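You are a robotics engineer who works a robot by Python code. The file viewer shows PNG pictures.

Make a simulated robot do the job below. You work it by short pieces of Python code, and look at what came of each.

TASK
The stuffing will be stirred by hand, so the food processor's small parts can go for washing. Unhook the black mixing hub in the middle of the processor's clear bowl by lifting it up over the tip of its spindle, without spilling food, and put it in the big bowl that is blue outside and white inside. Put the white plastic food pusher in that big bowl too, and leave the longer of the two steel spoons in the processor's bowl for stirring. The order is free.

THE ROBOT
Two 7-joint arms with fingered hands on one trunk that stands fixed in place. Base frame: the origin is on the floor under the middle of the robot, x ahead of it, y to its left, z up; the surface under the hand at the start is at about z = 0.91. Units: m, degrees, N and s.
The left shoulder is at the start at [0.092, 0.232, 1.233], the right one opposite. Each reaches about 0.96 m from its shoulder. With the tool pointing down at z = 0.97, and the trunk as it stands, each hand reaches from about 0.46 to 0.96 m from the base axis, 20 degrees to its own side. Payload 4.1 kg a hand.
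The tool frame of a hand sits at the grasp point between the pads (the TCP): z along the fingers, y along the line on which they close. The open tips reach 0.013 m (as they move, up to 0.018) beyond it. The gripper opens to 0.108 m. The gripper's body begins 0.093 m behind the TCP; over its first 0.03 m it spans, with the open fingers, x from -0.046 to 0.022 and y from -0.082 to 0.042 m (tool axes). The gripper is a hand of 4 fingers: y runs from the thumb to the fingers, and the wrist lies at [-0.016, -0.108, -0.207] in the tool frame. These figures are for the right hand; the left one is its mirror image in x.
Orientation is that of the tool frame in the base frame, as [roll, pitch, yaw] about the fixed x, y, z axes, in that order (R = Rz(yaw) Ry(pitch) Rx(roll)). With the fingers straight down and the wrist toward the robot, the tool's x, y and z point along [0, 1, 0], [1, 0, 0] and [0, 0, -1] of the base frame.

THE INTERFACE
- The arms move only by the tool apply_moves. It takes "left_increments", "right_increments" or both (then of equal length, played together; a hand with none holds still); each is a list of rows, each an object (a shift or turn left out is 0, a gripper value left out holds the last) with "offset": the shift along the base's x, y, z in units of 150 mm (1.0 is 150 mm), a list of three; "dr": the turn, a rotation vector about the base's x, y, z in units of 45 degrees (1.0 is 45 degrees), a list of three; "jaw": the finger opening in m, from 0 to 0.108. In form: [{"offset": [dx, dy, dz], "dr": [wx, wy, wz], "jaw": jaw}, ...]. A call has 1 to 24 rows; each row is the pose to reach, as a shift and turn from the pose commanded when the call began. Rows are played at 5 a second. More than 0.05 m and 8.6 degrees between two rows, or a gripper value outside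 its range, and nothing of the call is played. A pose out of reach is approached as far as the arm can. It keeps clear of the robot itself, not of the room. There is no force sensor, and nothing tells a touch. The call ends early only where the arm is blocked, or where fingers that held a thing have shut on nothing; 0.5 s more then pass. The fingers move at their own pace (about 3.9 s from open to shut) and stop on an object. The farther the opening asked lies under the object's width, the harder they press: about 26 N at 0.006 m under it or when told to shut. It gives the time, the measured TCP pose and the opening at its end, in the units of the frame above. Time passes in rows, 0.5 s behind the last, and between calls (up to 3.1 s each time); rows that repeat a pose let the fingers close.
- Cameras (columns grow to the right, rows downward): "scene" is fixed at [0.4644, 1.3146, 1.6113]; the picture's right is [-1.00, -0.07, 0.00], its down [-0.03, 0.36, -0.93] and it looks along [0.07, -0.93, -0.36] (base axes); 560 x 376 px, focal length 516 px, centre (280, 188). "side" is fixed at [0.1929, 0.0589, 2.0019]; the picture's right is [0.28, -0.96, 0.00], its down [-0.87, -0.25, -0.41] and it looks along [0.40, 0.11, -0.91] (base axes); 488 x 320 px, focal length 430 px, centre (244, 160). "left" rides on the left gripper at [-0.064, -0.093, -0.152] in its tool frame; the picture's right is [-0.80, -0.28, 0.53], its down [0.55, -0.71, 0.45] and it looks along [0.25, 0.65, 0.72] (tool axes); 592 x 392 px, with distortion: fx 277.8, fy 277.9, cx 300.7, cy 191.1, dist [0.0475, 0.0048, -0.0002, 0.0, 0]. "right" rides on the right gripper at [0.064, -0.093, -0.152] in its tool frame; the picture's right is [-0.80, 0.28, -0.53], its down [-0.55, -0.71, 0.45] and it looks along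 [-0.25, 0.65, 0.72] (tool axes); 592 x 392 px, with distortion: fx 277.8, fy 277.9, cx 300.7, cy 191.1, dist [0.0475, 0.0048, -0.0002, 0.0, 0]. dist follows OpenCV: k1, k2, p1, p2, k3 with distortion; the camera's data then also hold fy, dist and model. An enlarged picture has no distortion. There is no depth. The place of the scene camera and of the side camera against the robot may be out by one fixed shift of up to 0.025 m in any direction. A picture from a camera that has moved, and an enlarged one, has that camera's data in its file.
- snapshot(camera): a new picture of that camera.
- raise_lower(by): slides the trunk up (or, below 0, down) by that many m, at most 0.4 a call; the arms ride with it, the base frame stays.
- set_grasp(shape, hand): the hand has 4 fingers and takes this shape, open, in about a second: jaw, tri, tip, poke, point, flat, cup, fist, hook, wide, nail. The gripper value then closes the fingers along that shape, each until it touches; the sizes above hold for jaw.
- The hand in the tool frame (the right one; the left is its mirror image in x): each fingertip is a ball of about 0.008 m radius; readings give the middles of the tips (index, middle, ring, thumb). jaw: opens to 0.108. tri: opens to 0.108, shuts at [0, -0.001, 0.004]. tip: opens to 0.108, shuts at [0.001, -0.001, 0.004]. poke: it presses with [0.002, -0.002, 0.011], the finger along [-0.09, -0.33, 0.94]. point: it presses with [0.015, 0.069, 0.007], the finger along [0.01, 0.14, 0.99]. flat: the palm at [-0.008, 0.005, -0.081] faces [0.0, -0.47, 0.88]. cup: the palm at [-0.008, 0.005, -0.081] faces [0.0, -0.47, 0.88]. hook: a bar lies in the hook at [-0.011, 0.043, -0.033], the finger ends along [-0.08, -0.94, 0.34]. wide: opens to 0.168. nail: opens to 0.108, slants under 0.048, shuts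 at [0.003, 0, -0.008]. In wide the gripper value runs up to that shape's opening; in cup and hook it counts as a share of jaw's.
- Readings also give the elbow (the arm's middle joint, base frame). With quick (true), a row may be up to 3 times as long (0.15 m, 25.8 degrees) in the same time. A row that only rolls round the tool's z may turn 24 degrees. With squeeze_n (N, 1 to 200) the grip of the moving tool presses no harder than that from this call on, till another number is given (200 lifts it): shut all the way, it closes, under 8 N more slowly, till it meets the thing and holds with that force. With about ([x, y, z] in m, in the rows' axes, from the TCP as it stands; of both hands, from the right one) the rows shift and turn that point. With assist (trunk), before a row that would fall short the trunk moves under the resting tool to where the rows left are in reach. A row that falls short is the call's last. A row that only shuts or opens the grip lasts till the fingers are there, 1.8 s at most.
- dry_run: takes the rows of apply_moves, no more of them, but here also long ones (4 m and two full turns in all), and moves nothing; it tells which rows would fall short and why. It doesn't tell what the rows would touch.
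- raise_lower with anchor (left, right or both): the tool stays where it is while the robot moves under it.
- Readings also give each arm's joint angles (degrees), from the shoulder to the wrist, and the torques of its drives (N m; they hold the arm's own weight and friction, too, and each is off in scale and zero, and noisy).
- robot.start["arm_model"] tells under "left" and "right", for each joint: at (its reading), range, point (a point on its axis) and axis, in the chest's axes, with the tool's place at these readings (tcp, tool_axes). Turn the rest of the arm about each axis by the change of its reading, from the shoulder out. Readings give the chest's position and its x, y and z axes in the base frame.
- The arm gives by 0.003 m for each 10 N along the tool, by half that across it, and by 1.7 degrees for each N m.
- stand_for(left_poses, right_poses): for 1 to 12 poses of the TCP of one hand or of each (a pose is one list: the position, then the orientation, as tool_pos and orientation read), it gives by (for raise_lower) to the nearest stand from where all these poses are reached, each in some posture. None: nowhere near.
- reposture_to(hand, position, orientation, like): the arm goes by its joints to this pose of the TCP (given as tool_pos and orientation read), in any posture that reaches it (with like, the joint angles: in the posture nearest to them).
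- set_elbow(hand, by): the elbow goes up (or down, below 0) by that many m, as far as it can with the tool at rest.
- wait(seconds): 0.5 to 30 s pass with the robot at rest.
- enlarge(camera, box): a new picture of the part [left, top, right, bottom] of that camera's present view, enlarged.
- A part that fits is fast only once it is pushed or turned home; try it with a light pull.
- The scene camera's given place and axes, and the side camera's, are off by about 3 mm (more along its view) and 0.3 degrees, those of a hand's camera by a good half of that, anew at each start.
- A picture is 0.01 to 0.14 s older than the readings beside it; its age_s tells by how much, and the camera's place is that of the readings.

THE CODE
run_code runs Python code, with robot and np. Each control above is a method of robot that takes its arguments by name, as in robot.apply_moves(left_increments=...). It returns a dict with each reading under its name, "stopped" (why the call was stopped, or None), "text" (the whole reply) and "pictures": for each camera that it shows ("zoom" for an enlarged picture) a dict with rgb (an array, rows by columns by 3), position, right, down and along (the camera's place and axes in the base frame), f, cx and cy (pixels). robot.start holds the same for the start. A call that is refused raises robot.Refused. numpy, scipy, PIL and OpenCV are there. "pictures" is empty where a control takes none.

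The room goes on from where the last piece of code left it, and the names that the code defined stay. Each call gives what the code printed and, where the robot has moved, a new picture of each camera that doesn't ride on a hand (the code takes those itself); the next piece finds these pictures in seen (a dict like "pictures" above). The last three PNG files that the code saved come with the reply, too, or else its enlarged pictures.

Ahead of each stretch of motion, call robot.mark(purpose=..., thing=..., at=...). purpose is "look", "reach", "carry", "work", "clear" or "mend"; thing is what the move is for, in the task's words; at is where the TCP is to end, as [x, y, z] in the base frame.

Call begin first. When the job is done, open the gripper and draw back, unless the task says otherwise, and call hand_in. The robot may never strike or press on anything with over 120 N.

Request:
begin()

```text
The code runs in /workdir/runs/start0.
time_s: 0.0
left_tool_pos: [0.5812, 0.3945, 1.4567]
left_orientation: [-180.0, 0.0, 90.0]
left_width: 0.1079
left_shape: jaw
left_fingertips: [[-0.0089, 0.0614, 0.003], [0.0101, 0.0607, 0.0037], [0.0281, 0.062, 0.0005], [0.0072, -0.0614, 0.0021]]
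left_joint angles: [96.8, 73.4, -30.7, 90.2, 84.5, -115.4, 36.8]
left_joint torques: [18.13, 3.03, 5.63, -1.3, -1.09, 0.57, 0.06]
left_elbow: [0.3124, 0.5113, 1.3722]
right_tool_pos: [0.6424, -0.0663, 1.4177]
right_orientation: [-179.8, 0.1, 90.0]
right_width: 0.1079
right_shape: jaw
right_fingertips: [[0.0095, 0.0608, 0.0043], [-0.0095, 0.0626, 0.0041], [-0.0279, 0.0625, 0.0001], [-0.0074, -0.0607, 0.0019]]
right_joint angles: [134.8, 49.6, -97.0, 64.9, -72.0, 81.8, -138.1]
right_joint torques: [24.16, 2.87, 5.4, -4.63, 0.3, -0.68, -0.06]
right_elbow: [0.3309, -0.3309, 1.5241]
trunk travel left (down, up): [-0.716, 0.224]
chest position: [0.0051, 0.0014, 1.2095]
chest axes: [[1.0, -0.0002, -0.0041], [0.0002, 1.0, -0.0011], [0.0041, 0.0011, 1.0]]
at 0 s; pictures: scene, side
```

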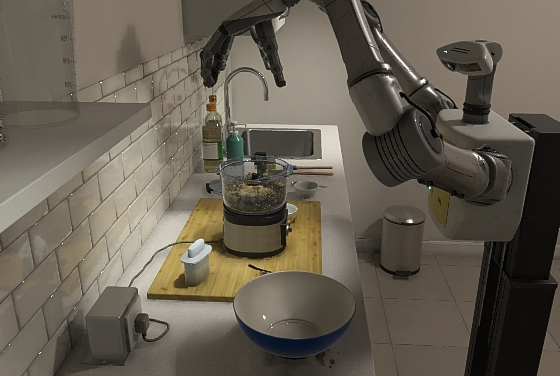

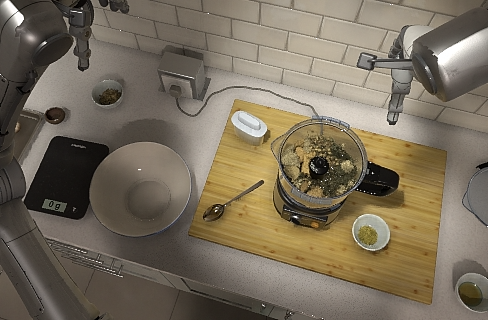

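```python
import numpy as np
from PIL import Image
print(robot.start.keys())
def save(p,name,scale=1):
    im=Image.fromarray(np.asarray(p['rgb']).astype(np.uint8))
    if scale!=1: im=im.resize((int(im.width*scale),int(im.height*scale)),Image.LANCZOS)
    im.save(name)
P={}
for c in ['scene','side','left','right']:
    r=robot.snapshot(camera=c); P[c]=r['pictures'][c]
    print(c,{k:v for k,v in P[c].items() if k!='rgb'})
save(P['side'],'side.png',2.5);save(P['left'],'left.png',2);save(P['right'],'right.png',2)
print(robot.start['arm_model'])
```

```text
dict_keys(['stopped', 'text', 'time_s', 'left_tool_pos', 'left_orientation', 'left_width', 'left_shape', 'left_fingertips', 'left_joint angles', 'left_joint torques', 'left_elbow', 'right_tool_pos', 'right_orientation', 'right_width', 'right_shape', 'right_fingertips', 'right_joint angles', 'right_joint torques', 'right_elbow', 'trunk travel left (down, up)', 'chest position', 'chest axes', 'pictures', 'arm_model'])
scene {'position': array([0.4644, 1.3146, 1.6113]), 'right': array([-0.9974, -0.0717,  0.    ]), 'down': array([-0.026 ,  0.362 , -0.9318]), 'along': array([ 0.0669, -0.9294, -0.363 ]), 'f': 516.5, 'cx': 280.0, 'cy': 188.0, 'age_s': 0.098}
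side {'position': array([0.1929, 0.0589, 2.0019]), 'right': array([ 0.2769, -0.9609,  0.    ]), 'down': array([-0.8746, -0.2521, -0.4141]), 'along': array([ 0.3979,  0.1147, -0.9102]), 'f': 430.1, 'cx': 244.0, 'cy': 160.0, 'age_s': 0.093}
left {'position': array([0.4885, 0.3311, 1.6081]), 'right': array([-0.2833, -0.7989, -0.5305]), 'down': array([-0.7062,  0.5481, -0.4483]), 'along': array([ 0.649 ,  0.2476, -0.7194]), 'f': 277.8, 'cx': 300.7, 'cy': 191.1, 'fy': 277.9, 'dist': array([ 0.0475,  0.0048, -0.0002,  0.    ,  0.    ]), 'model': 'radial', 'age_s': 0.081}
right {'position': array([ 5.5100e-01, -1.0000e-03,  1.5709e+00]), 'right': array([ 0.2836, -0.7973,  0.5327]), 'down': array([-0.7054, -0.5497, -0.4475]), 'along': array([ 0.6497, -0.2489, -0.7183]), 'f': 277.8, 'cx': 300.7, 'cy': 191.1, 'fy': 277.9, 'dist': array([ 0.0475,  0.0048, -0.0002,  0.    ,  0.    ]), 'model': 'radial', 'age_s': 0.07}
{'left': {'at': [96.84, 73.4, -30.69, 90.23, 84.54, -115.44, 36.82], 'range': [[-66.0, 170.0], [-23.0, 147.0], [-147.0, 147.0], [2.0, 144.0], [-164.0, 164.0], [-115.0, 115.0], [-172.0, 172.0]], 'point': [[0.0651, 0.1643, 0.0008], [0.0866, 0.2307, 0.0242], [0.1499, 0.3196, 0.06], [0.3075, 0.51, 0.1683], [0.358, 0.477, 0.2605], [0.4594, 0.4074, 0.4593], [0.4928, 0.4075, 0.4156]], 'axis': [[0.0012, -0.955, -0.2966], [-0.1229, -0.2945, 0.9477], [-0.551, -0.774, -0.312], [0.7726, -0.3318, -0.5414], [-0.3133, 0.5424, -0.7795], [-0.4762, -0.7999, -0.3652], [-0.6074, -0.0011, 0.7944]], 'slides': [False, False, False, False, False, False, False], 'tcp': [0.5691, 0.3915, 0.2531], 'tool_axes': [[0.0001, 1.0, 0.0014], [1.0, -0.0001, 0.007], [0.007, 0.0014, -1.0]]}, 'right': {'at': [134.75, 49.55, -96.98, 64.91, -72.04, 81.84, -138.15], 'range': [[-66.0, 170.0], [-23.0, 147.0], [-147.0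, 147.0], [2.0, 144.0], [-164.0, 164.0], [-115.0, 115.0], [-172.0, 172.0]], 'point': [[0.0651, -0.167, 0.0004], [0.0804, -0.2297, 0.0358], [0.149, -0.2684, 0.1194], [0.3236, -0.3306, 0.3156], [0.4054, -0.2824, 0.3715], [0.5218, -0.0857, 0.4205], [0.5552, -0.0856, 0.3769]], 'axis': [[-0.0012, -0.9557, 0.2944], [0.7068, -0.2091, -0.6758], [0.5969, -0.3364, 0.7283], [-0.6554, 0.3192, 0.6846], [0.6722, 0.6597, 0.336], [-0.5297, 0.7456, -0.4044], [0.6075, 0.0008, -0.7943]], 'slides': [False, False, False, False, False, False, False], 'tcp': [0.6315, -0.0692, 0.2144], 'tool_axes': [[0.0004, 1.0, 0.0013], [1.0, -0.0004, 0.0071], [0.0071, 0.0013, -1.0]]}}
at 0 s; pictures: side.png, left.png, right.png
```

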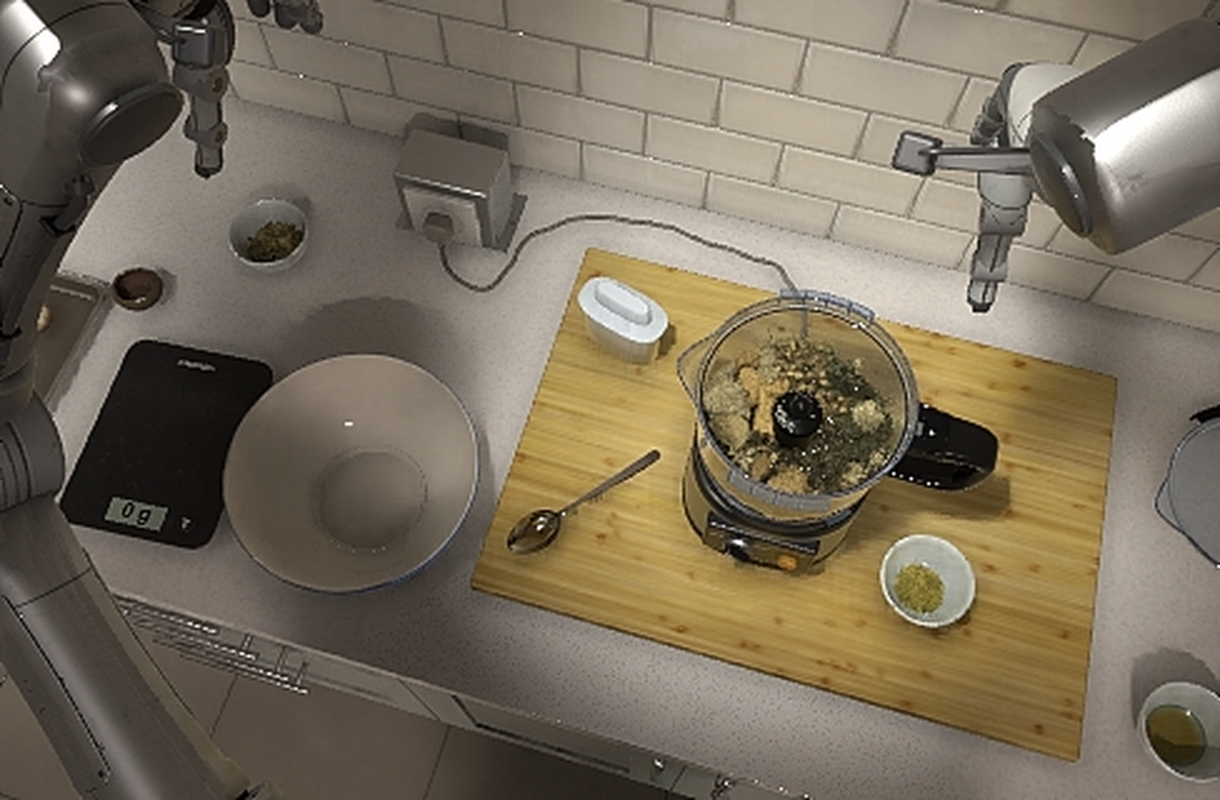

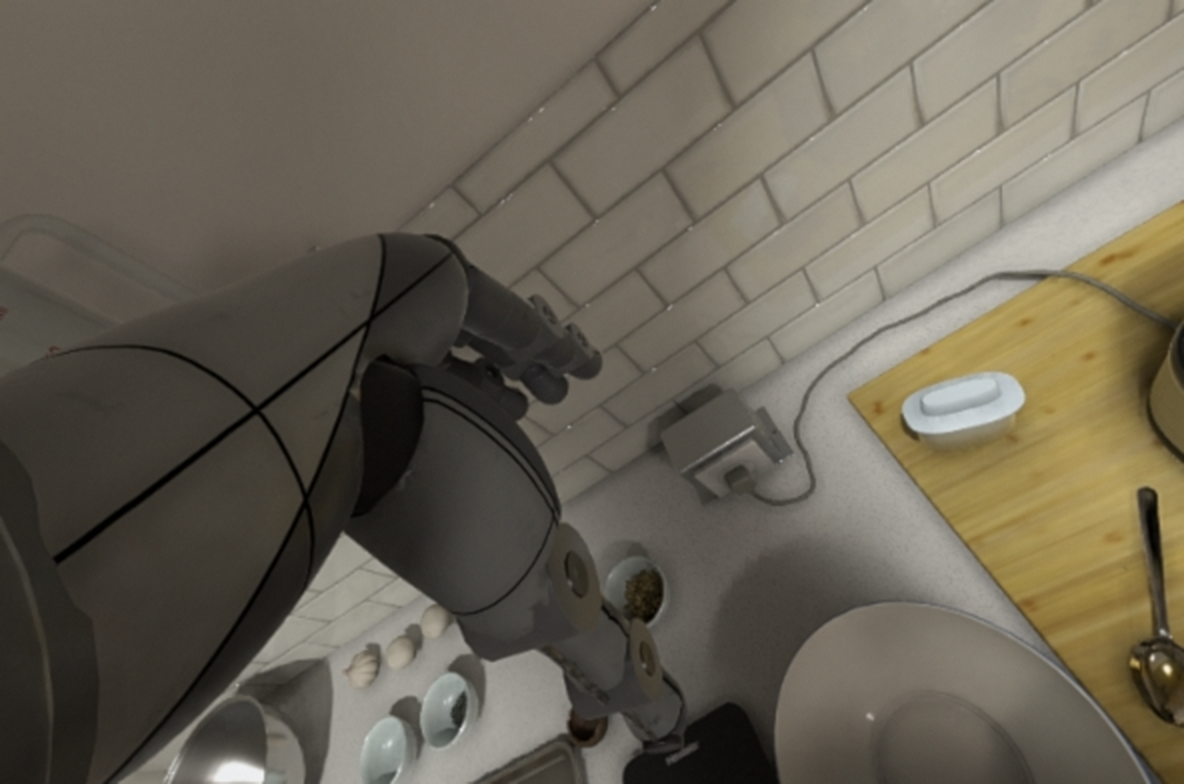

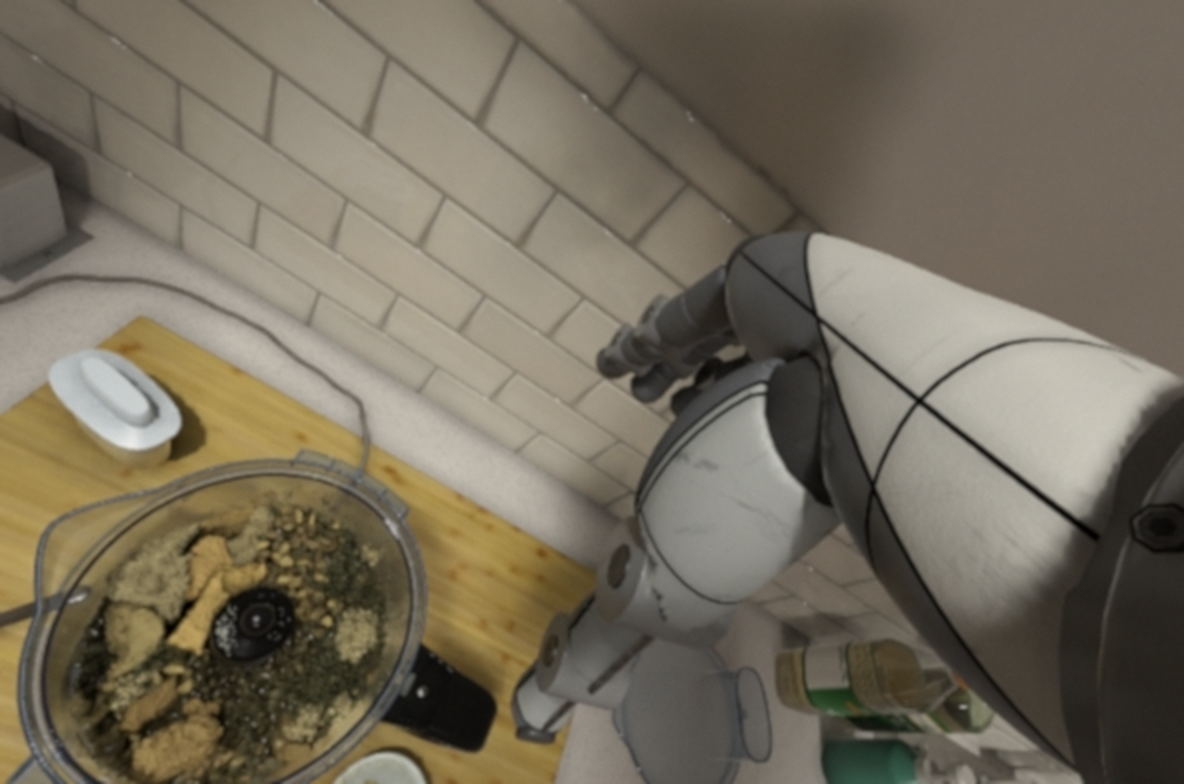

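```python
def zoom(cam,box,name,scale=1):
    r=robot.enlarge(camera=cam,box=box); p=r['pictures']['zoom']; save(p,name,scale); print(name,p['rgb'].shape,{k:v for k,v in p.items() if k!='rgb'}); return p
save(P['scene'],'scene.png',2.5)
z1=zoom('scene',[190,130,350,270],'z1.png',1.5)
z2=zoom('side',[265,105,405,240],'z2.png',1.5)
```

```text
z1.png (376, 560, 3) {'position': array([0.4644, 1.3146, 1.6113]), 'right': array([-0.9974, -0.0717,  0.    ]), 'down': array([-0.026 ,  0.362 , -0.9318]), 'along': array([ 0.0669, -0.9294, -0.363 ]), 'f': 1387.2, 'cx': 306.9, 'cy': 155.8, 'age_s': 0.098}
z2.png (320, 488, 3) {'position': array([0.1929, 0.0589, 2.0019]), 'right': array([ 0.2769, -0.9609,  0.    ]), 'down': array([-0.8746, -0.2521, -0.4141]), 'along': array([ 0.3979,  0.1147, -0.9102]), 'f': 1019.5, 'cx': 28.3, 'cy': 130.4, 'age_s': 0.093}
at 0 s; pictures: scene.png, z1.png, z2.png
```

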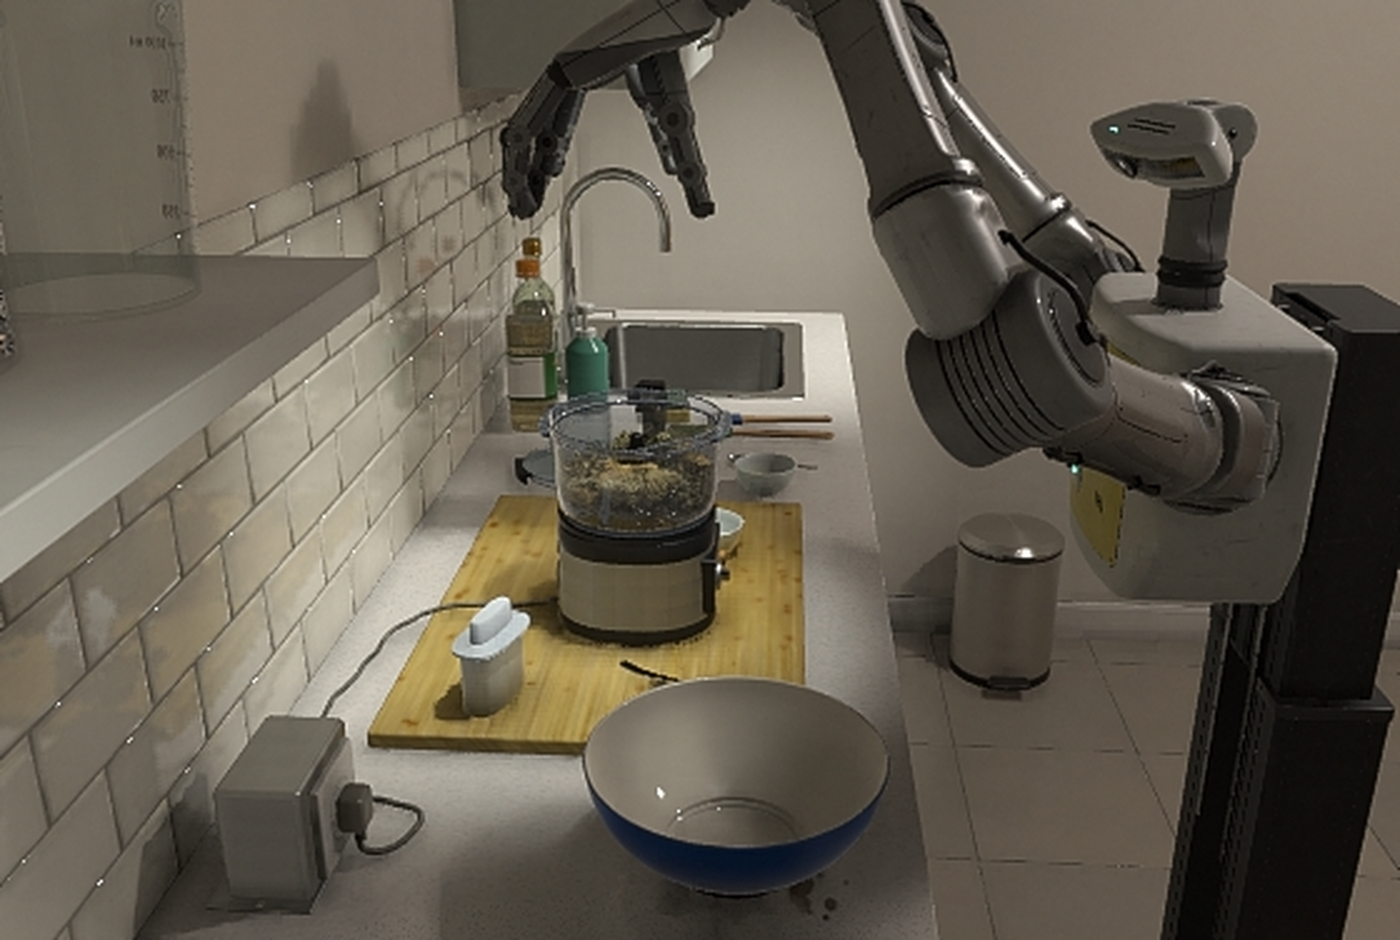

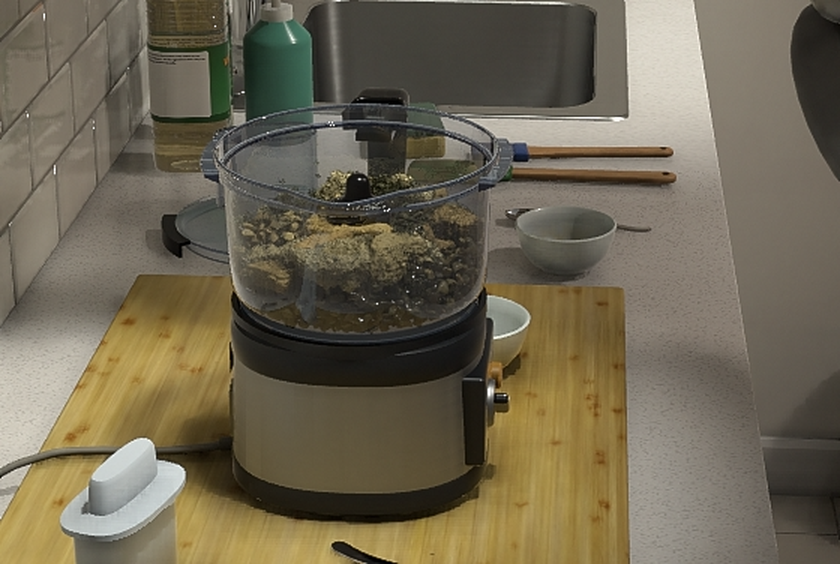

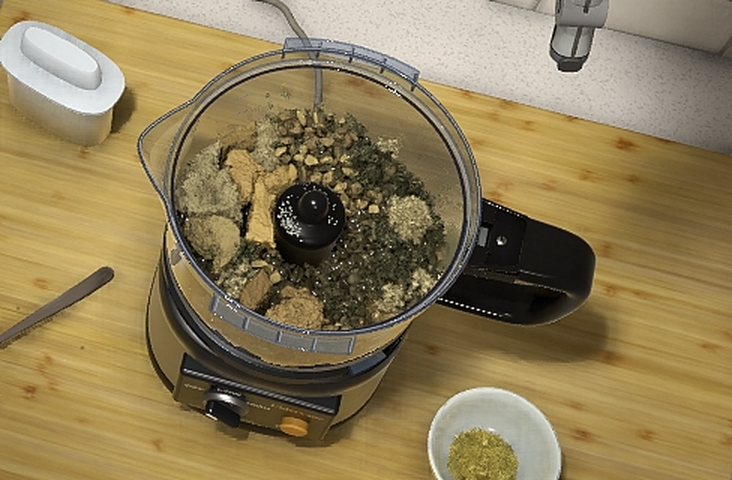

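```python
z3=zoom('scene',[275,160,345,210],'z3.png',2)
z4=zoom('side',[195,170,275,230],'z4.png',2)
z5=zoom('side',[295,145,345,190],'z5.png',2)
```

```text
z3.png (376, 560, 3) {'position': array([0.4644, 1.3146, 1.6113]), 'right': array([-0.9974, -0.0717,  0.    ]), 'down': array([-0.026 ,  0.362 , -0.9318]), 'along': array([ 0.0669, -0.9294, -0.363 ]), 'f': 3884.3, 'cx': 54.4, 'cy': 210.6, 'age_s': 0.098}
z4.png (320, 488, 3) {'position': array([0.1929, 0.0589, 2.0019]), 'right': array([ 0.2769, -0.9609,  0.    ]), 'down': array([-0.8746, -0.2521, -0.4141]), 'along': array([ 0.3979,  0.1147, -0.9102]), 'f': 2293.8, 'cx': 292.0, 'cy': -53.3, 'age_s': 0.093}
z5.png (320, 488, 3) {'position': array([0.1929, 0.0589, 2.0019]), 'right': array([ 0.2769, -0.9609,  0.    ]), 'down': array([-0.8746, -0.2521, -0.4141]), 'along': array([ 0.3979,  0.1147, -0.9102]), 'f': 3058.4, 'cx': -296.4, 'cy': 106.7, 'age_s': 0.093}
at 0 s; pictures: z3.png, z4.png, z5.png
```

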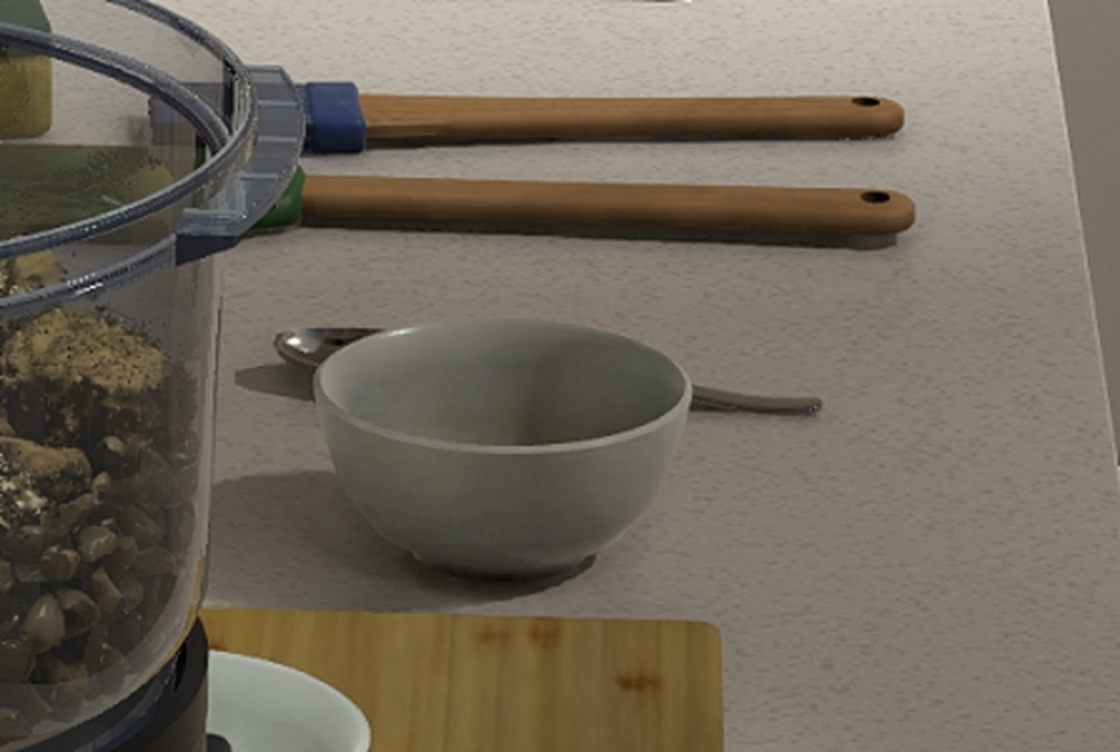

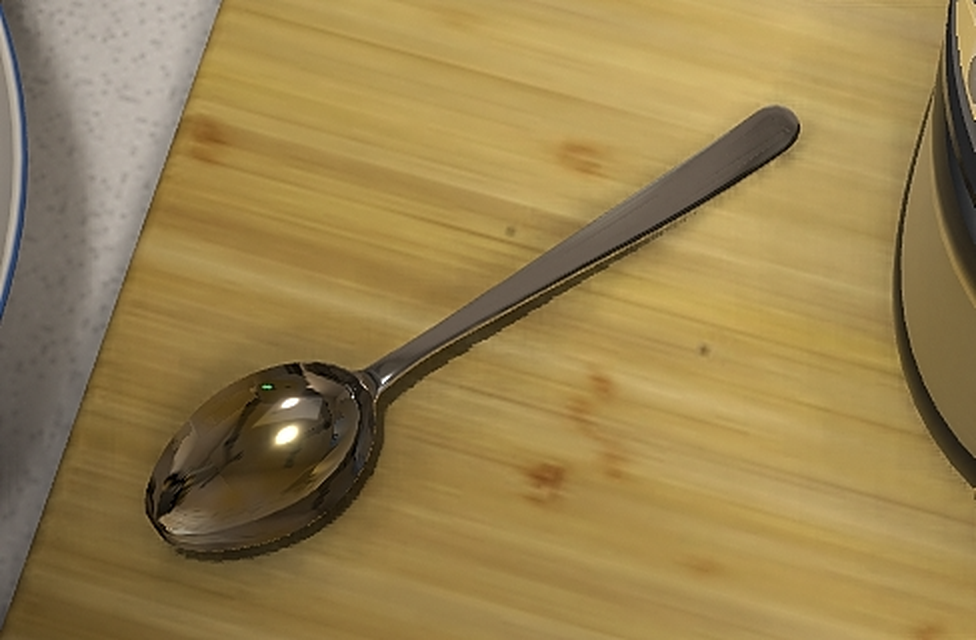

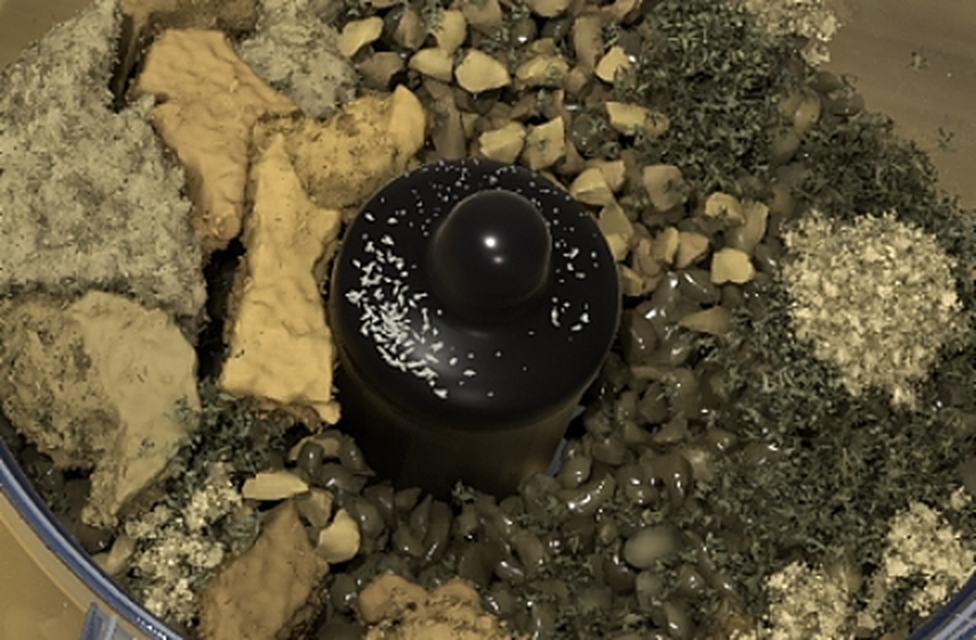

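```python
z6=zoom('scene',[215,148,297,218],'z6.png',2)
z7=zoom('right',[85,280,170,345],'z7.png',2)
z8=zoom('scene',[235,165,275,195],'z8.png',2)
```

```text
z6.png (376, 560, 3) {'position': array([0.4644, 1.3146, 1.6113]), 'right': array([-0.9974, -0.0717,  0.    ]), 'down': array([-0.026 ,  0.362 , -0.9318]), 'along': array([ 0.0669, -0.9294, -0.363 ]), 'f': 2774.5, 'cx': 408.9, 'cy': 214.9, 'age_s': 0.098}
z7.png (393, 592, 3) {'position': array([ 5.5100e-01, -1.0000e-03,  1.5709e+00]), 'right': array([ 0.2836, -0.7973,  0.5327]), 'down': array([-0.7054, -0.5497, -0.4475]), 'along': array([ 0.6497, -0.2489, -0.7183]), 'f': 1702.6, 'cx': 1326.4, 'cy': -527.4, 'age_s': 0.07}
z8.png (376, 560, 3) {'position': array([0.4644, 1.3146, 1.6113]), 'right': array([-0.9974, -0.0717,  0.    ]), 'down': array([-0.026 ,  0.362 , -0.9318]), 'along': array([ 0.0669, -0.9294, -0.363 ]), 'f': 6473.8, 'cx': 593.3, 'cy': 288.3, 'age_s': 0.098}
at 0 s; pictures: z6.png, z7.png, z8.png
```

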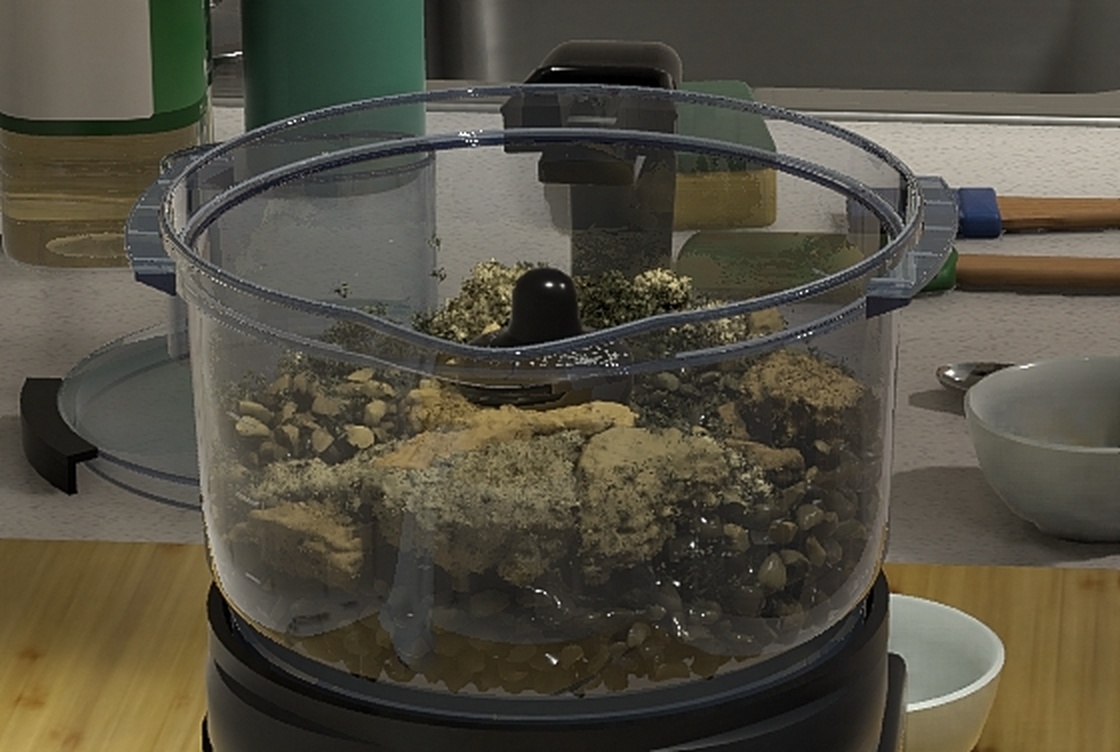

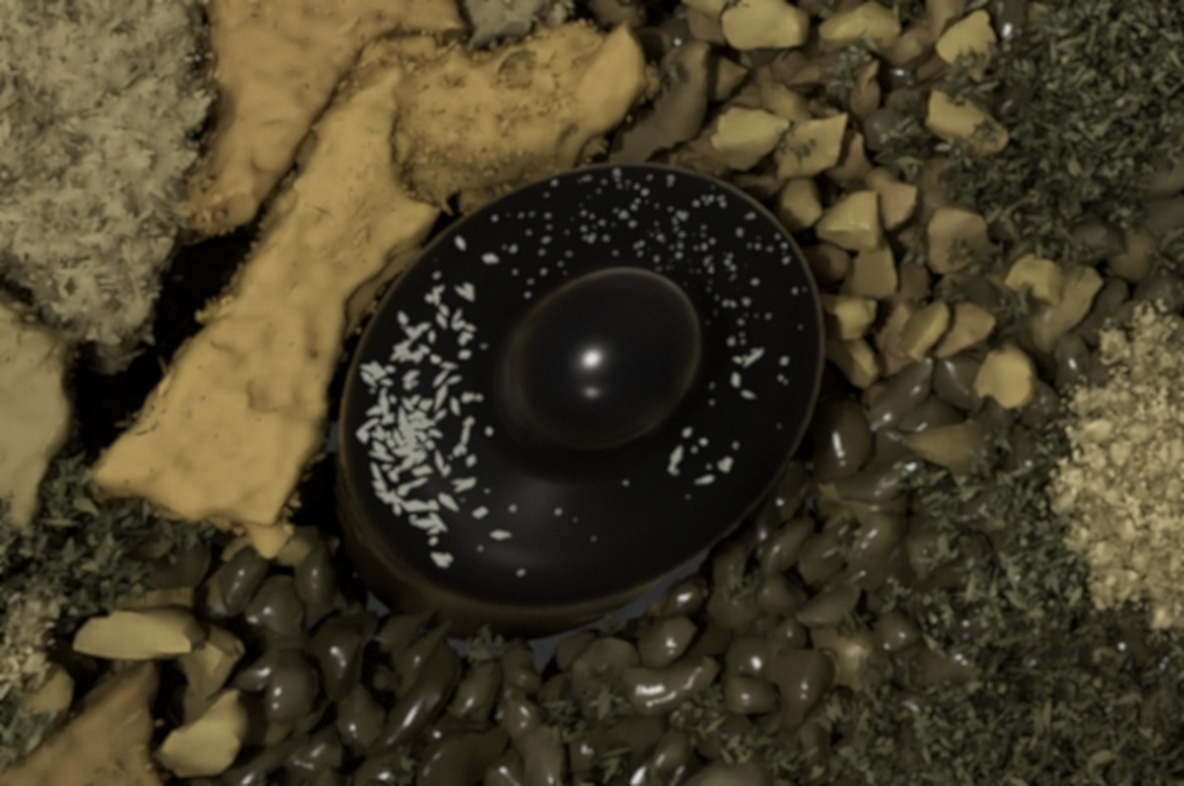

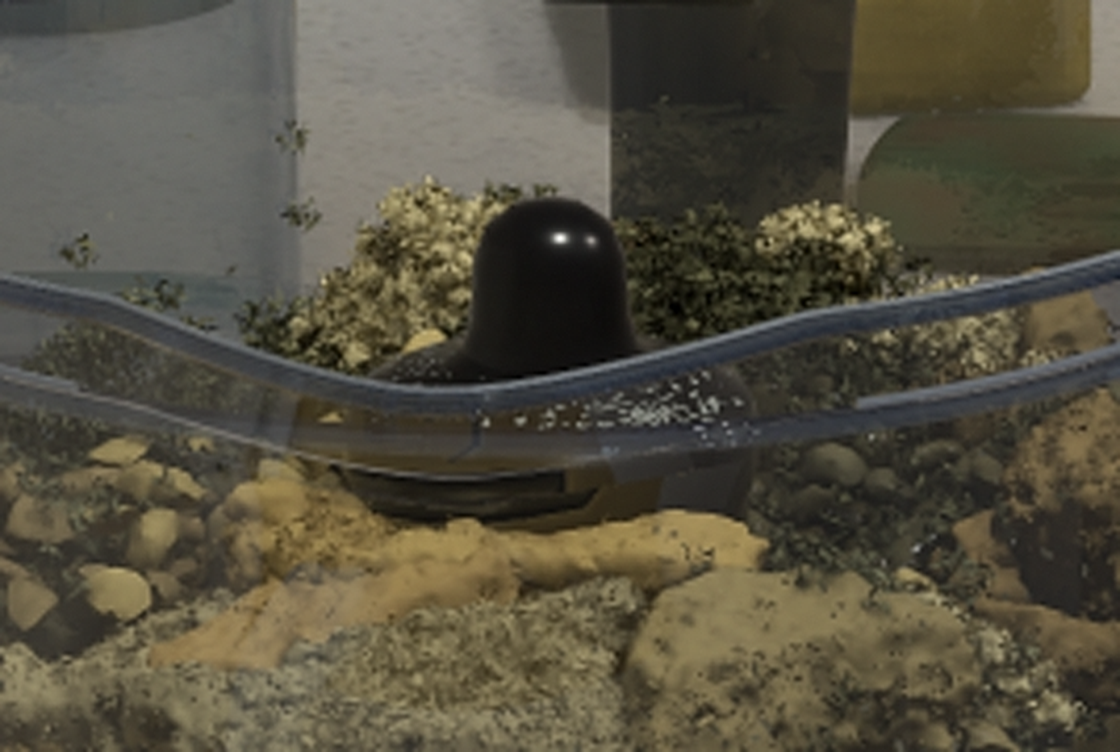

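```python
import cv2
from scipy.spatial.transform import Rotation as Rot
from scipy.optimize import least_squares
def ray(p,u,v):
    if 'dist' in p and p.get('dist') is not None:
        K=np.array([[p['f'],0,p['cx']],[0,p['fy'],p['cy']],[0,0,1]])
        x,y=cv2.undistortPoints(np.array([[[u,v]]],float),K,np.array(p['dist']))[0,0]
    else:
        x,y=(u-p['cx'])/p['f'],(v-p['cy'])/p['f']
    d=np.array(p['right'])*x+np.array(p['down'])*y+np.array(p['along'])
    return np.array(p['position'],float),d/np.linalg.norm(d)
def proj(p,X,sh=np.zeros(3)):
    d=np.asarray(X,float)-np.array(p['position'])-sh
    z=d@np.array(p['along']); x=d@np.array(p['right'])/z; y=d@np.array(p['down'])/z
    if p.get('dist') is not None:
        k1,k2,p1,p2,k3=p['dist']; r2=x*x+y*y; s=1+k1*r2+k2*r2*r2+k3*r2**3
        x,y=x*s+2*p1*x*y+p2*(r2+2*x*x), y*s+p1*(r2+2*y*y)+2*p2*x*y
        return np.stack([p['cx']+p['f']*x,p['cy']+p['fy']*y],-1)
    return np.stack([p['cx']+p['f']*x,p['cy']+p['f']*y],-1)
def tri(rays):
    A=np.zeros((3,3));b=np.zeros(3)
    for o,d in rays:
        M=np.eye(3)-np.outer(d,d);A+=M;b+=M@o
    X=np.linalg.solve(A,b)
    return X,[round(float(np.linalg.norm(np.cross(X-o,d))),4) for o,d in rays]
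def onz(r,z):
    o,d=r; return o+d*(z-o[2])/d[2]
a1=zoom('left',[410,150,530,235],'a1.png',2)
a2=zoom('right',[0,150,130,240],'a2.png',2)
a3=zoom('side',[215,92,295,152],'a3.png',2)
```

```text
a1.png (393, 592, 3) {'position': array([0.4885, 0.3311, 1.6081]), 'right': array([-0.2833, -0.7989, -0.5305]), 'down': array([-0.7062,  0.5481, -0.4483]), 'along': array([ 0.649 ,  0.2476, -0.7194]), 'f': 1294.0, 'cx': -473.8, 'cy': 189.8, 'age_s': 0.081}
a2.png (393, 592, 3) {'position': array([ 5.5100e-01, -1.0000e-03,  1.5709e+00]), 'right': array([ 0.2836, -0.7973,  0.5327]), 'down': array([-0.7054, -0.5497, -0.4475]), 'along': array([ 0.6497, -0.2489, -0.7183]), 'f': 1236.1, 'cx': 1302.3, 'cy': 179.1, 'age_s': 0.07}
a3.png (320, 488, 3) {'position': array([0.1929, 0.0589, 2.0019]), 'right': array([ 0.2769, -0.9609,  0.    ]), 'down': array([-0.8746, -0.2521, -0.4141]), 'along': array([ 0.3979,  0.1147, -0.9102]), 'f': 2293.8, 'cx': 185.3, 'cy': 362.7, 'age_s': 0.093}
at 0 s; pictures: a1.png, a2.png, a3.png
```

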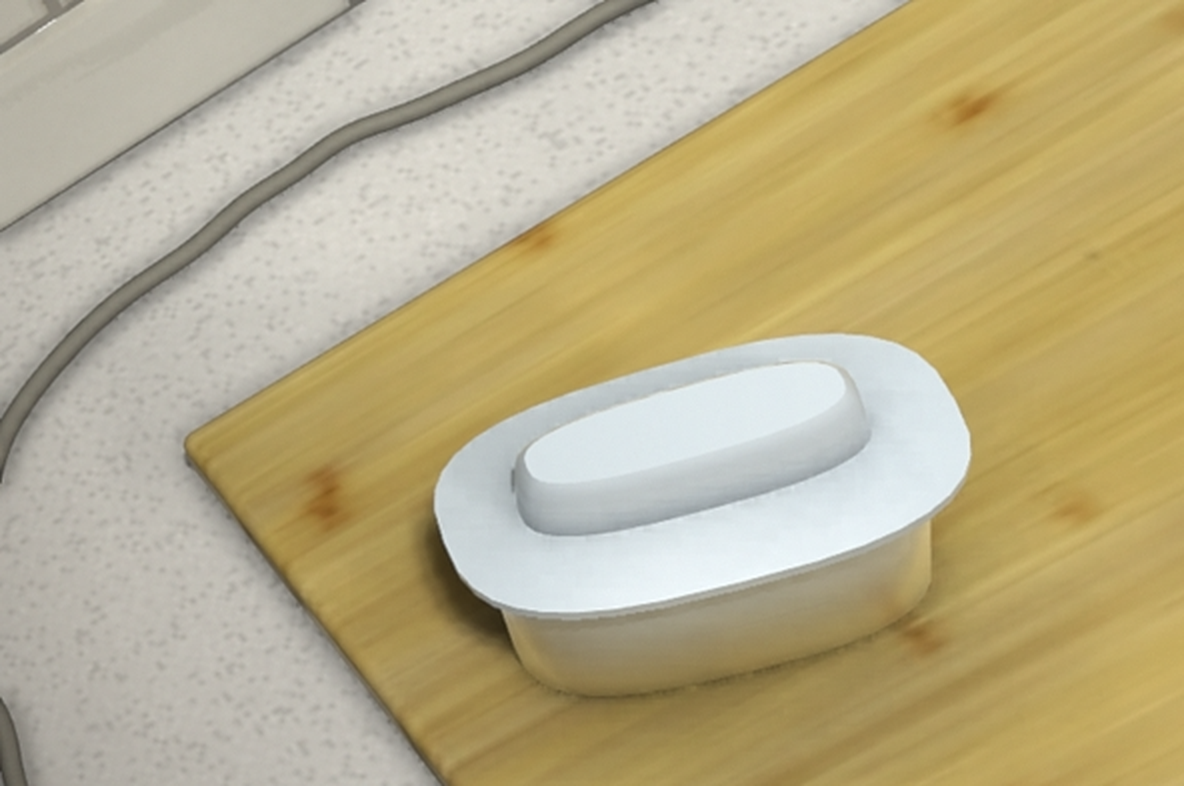

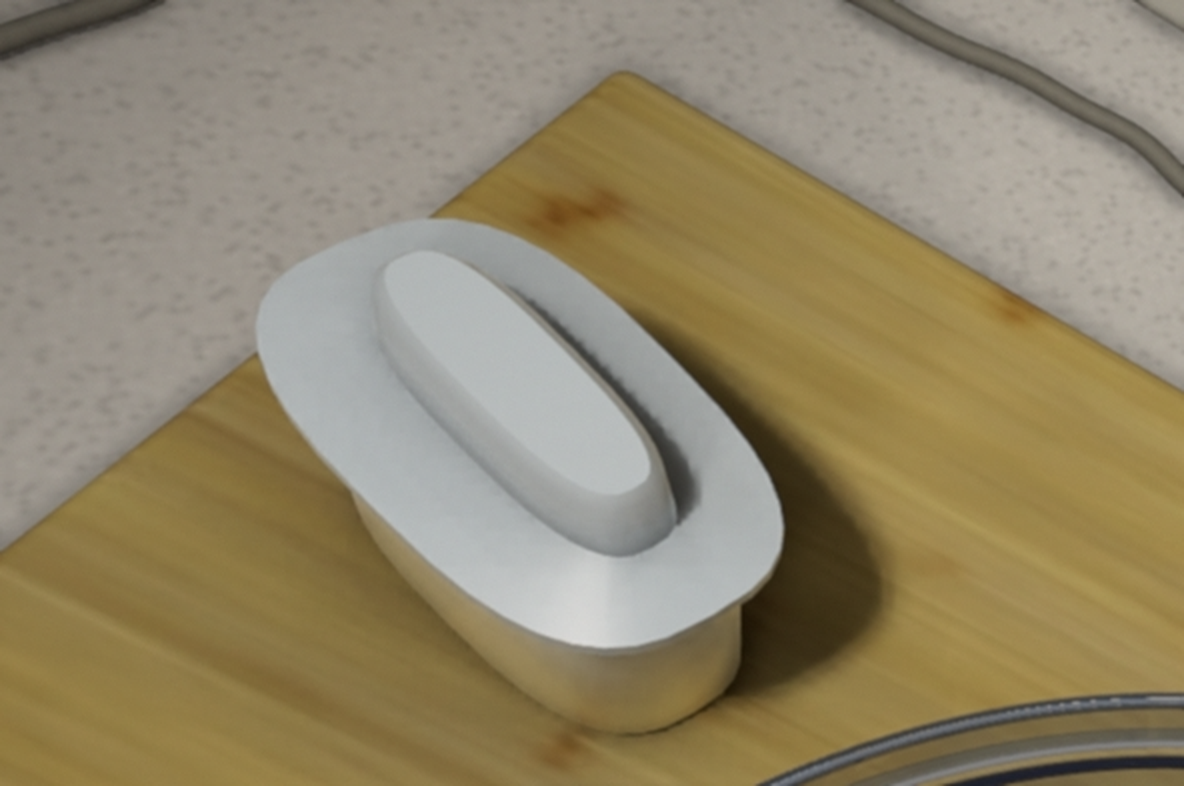

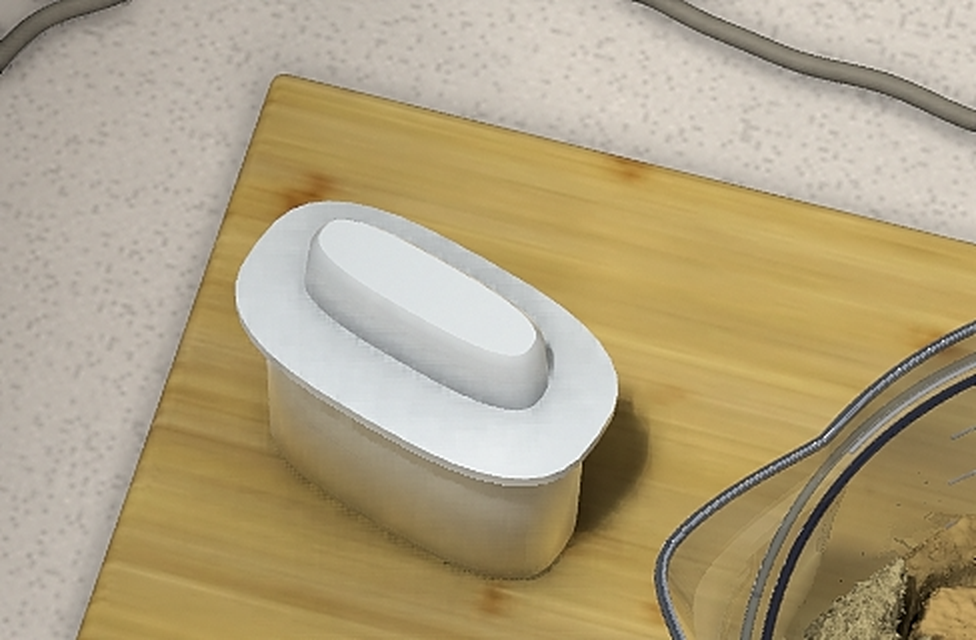

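```python
a4=zoom('scene',[135,230,245,305],'a4.png',2)
a5=zoom('scene',[190,20,310,100],'a5.png',2)
a6=zoom('side',[360,75,440,135],'a6.png',2)
```

```text
a4.png (376, 560, 3) {'position': array([0.4644, 1.3146, 1.6113]), 'right': array([-0.9974, -0.0717,  0.    ]), 'down': array([-0.026 ,  0.362 , -0.9318]), 'along': array([ 0.0669, -0.9294, -0.363 ]), 'f': 2589.5, 'cx': 731.2, 'cy': -210.6, 'age_s': 0.098}
a5.png (376, 560, 3) {'position': array([0.4644, 1.3146, 1.6113]), 'right': array([-0.9974, -0.0717,  0.    ]), 'down': array([-0.026 ,  0.362 , -0.9318]), 'along': array([ 0.0669, -0.9294, -0.363 ]), 'f': 2410.5, 'cx': 420.0, 'cy': 785.3, 'age_s': 0.098}
a6.png (320, 488, 3) {'position': array([0.1929, 0.0589, 2.0019]), 'right': array([ 0.2769, -0.9609,  0.    ]), 'down': array([-0.8746, -0.2521, -0.4141]), 'along': array([ 0.3979,  0.1147, -0.9102]), 'f': 2293.8, 'cx': -588.0, 'cy': 453.3, 'age_s': 0.093}
at 0 s; pictures: a4.png, a5.png, a6.png
```

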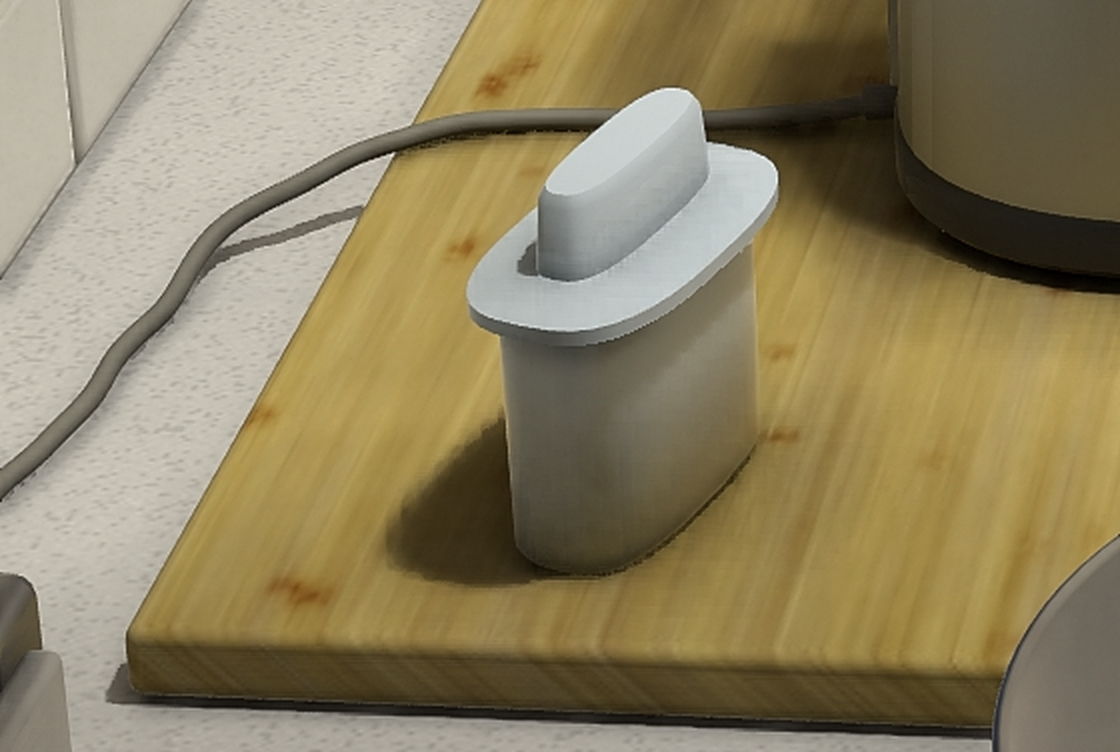

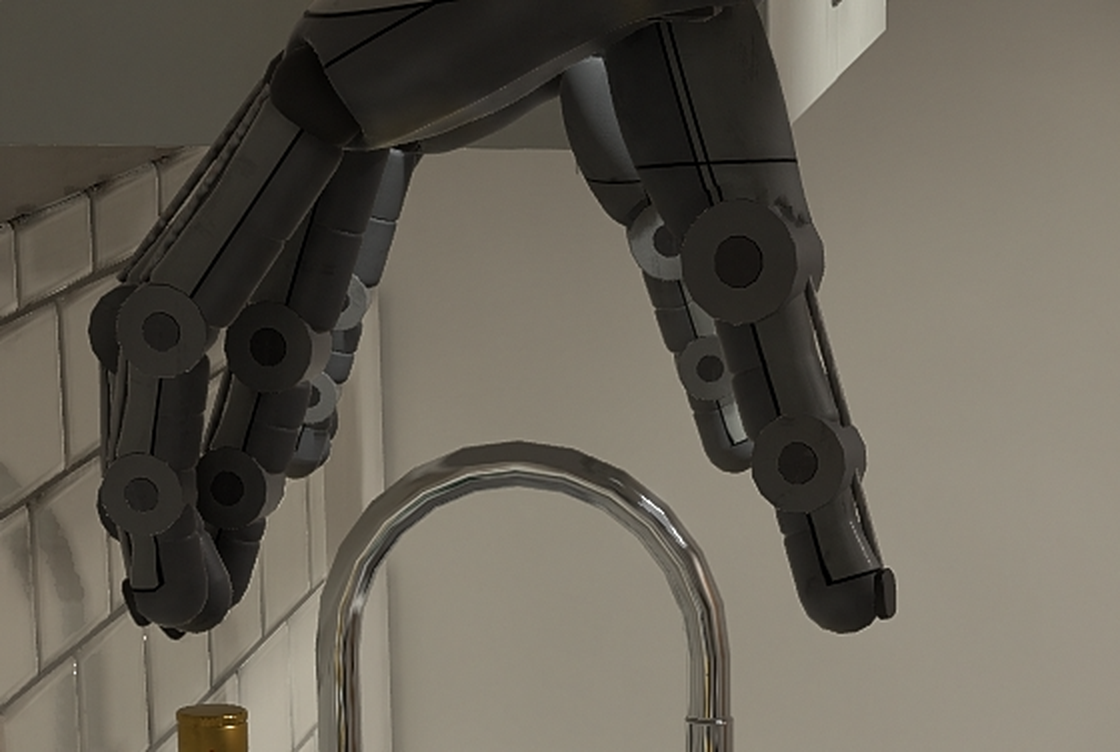

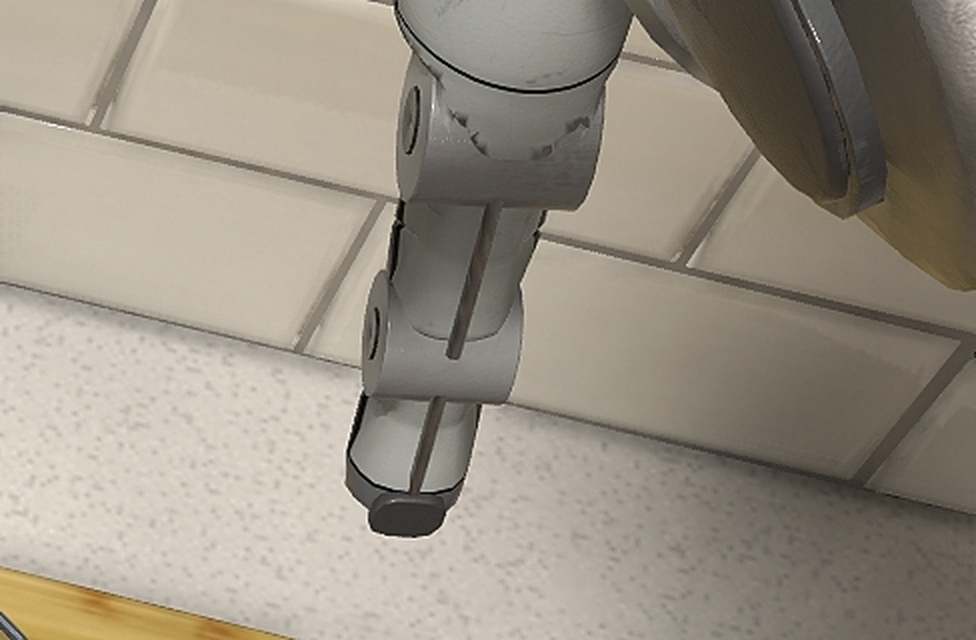

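```python
def R2(p,u,v,s=2,sh=np.zeros(3)):
    o,d=ray(p,u/s,v/s); return o+sh,d
L={'k1':[(a1,323,498),(a2,573,208),(a4,302,592)],
'k2':[(a1,535,240),(a2,1015,308),(a3,625,169),(a4,263,414)],
'k3':[(a1,920,636),(a2,562,750),(a3,491,600),(a4,780,436)],
'pt':[(a1,685,423),(a2,517,372),(a3,428,287),(a4,619,141)],
'c':[(a1,186,443),(a2,624,72),(a3,277,75),(a4,130,635)]}
for k,v in L.items():
    X,e=tri([R2(*q) for q in v[:2]]); print(k,X.round(4),e)
    if len(v)==4:
        Y,e=tri([R2(*q) for q in v[2:]]); print('   fixed',Y.round(4),e,(X-Y).round(4))
def Rm(o): return Rot.from_euler('xyz',o,degrees=True).as_matrix()
S=robot.start
def tips(S,h): return np.array(S[h+'_tool_pos'])+np.array(S[h+'_fingertips'])@Rm(S[h+'_orientation']).T
print(tips(S,'left'),tips(S,'right'))
Y,e=tri([R2(a5,728,447),R2(a6,404,465)]);print(Y,e,tips(S,'right')[3]-Y)
print(proj(a5,tips(S,'left'))*2)
```

```text
k1 [0.8132 0.2497 0.9274] [0.0003, 0.0003]
k2 [0.8464 0.1676 0.9262] [0.0002, 0.0002]
   fixed [0.8512 0.1745 0.9233] [0.006, 0.006] [-0.0048 -0.007   0.0029]
k3 [0.7104 0.168  0.9274] [0.0005, 0.0005]
   fixed [0.7156 0.1746 0.9226] [0.0067, 0.0067] [-0.0052 -0.0065  0.0048]
pt [0.7403 0.1954 1.0252] [0.0001, 0.0001]
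   fixed [0.7462 0.202  1.0205] [0.0058, 0.0058] [-0.0059 -0.0067  0.0047]
c [0.8498 0.2678 0.9228] [0.0, 0.0]
   fixed [0.8546 0.2751 0.9216] [0.0058, 0.0058] [-0.0048 -0.0073  0.0012]
[[0.6426 0.3856 1.4537]
 [0.6419 0.4046 1.453 ]
 [0.6432 0.4226 1.4562]
 [0.5198 0.4017 1.4546]] [[ 0.70318462 -0.05680789  1.41317122]
 [ 0.70498531 -0.07580752  1.4133981 ]
 [ 0.70489927 -0.09420051  1.41743053]
 [ 0.58169374 -0.07370294  1.41602481]]
[ 0.59216242 -0.07251068  1.40878838] [0.0048, 0.0048] [-0.01046868 -0.00119225  0.00723643]
[[265.50090401 567.26032989]
 [251.04607227 587.89379756]
 [225.45938457 587.20247765]
 [894.08932842 584.71108603]]
at 0 s; pictures: none, as the robot has not moved
```

```python
b1=zoom('left',[545,230,592,375],'b1.png',2)
b2=zoom('side',[55,35,115,80],'b2.png',2)
b3=zoom('right',[0,220,230,392],'b3.png',2)
```

```text
b1.png (393, 592, 3) {'position': array([0.4885, 0.3311, 1.6081]), 'right': array([-0.2833, -0.7989, -0.5305]), 'down': array([-0.7062,  0.5481, -0.4483]), 'along': array([ 0.649 ,  0.2476, -0.7194]), 'f': 795.7, 'cx': -257.3, 'cy': -106.0, 'age_s': 0.081}
b2.png (320, 488, 3) {'position': array([0.1929, 0.0589, 2.0019]), 'right': array([ 0.2769, -0.9609,  0.    ]), 'down': array([-0.8746, -0.2521, -0.4141]), 'along': array([ 0.3979,  0.1147, -0.9102]), 'f': 3058.4, 'cx': 1374.7, 'cy': 888.9, 'age_s': 0.093}
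b3.png (393, 592, 3) {'position': array([ 5.5100e-01, -1.0000e-03,  1.5709e+00]), 'right': array([ 0.2836, -0.7973,  0.5327]), 'down': array([-0.7054, -0.5497, -0.4475]), 'along': array([ 0.6497, -0.2489, -0.7183]), 'f': 648.9, 'cx': 692.4, 'cy': -64.0, 'age_s': 0.07}
at 0 s; pictures: b1.png, b2.png, b3.png
```

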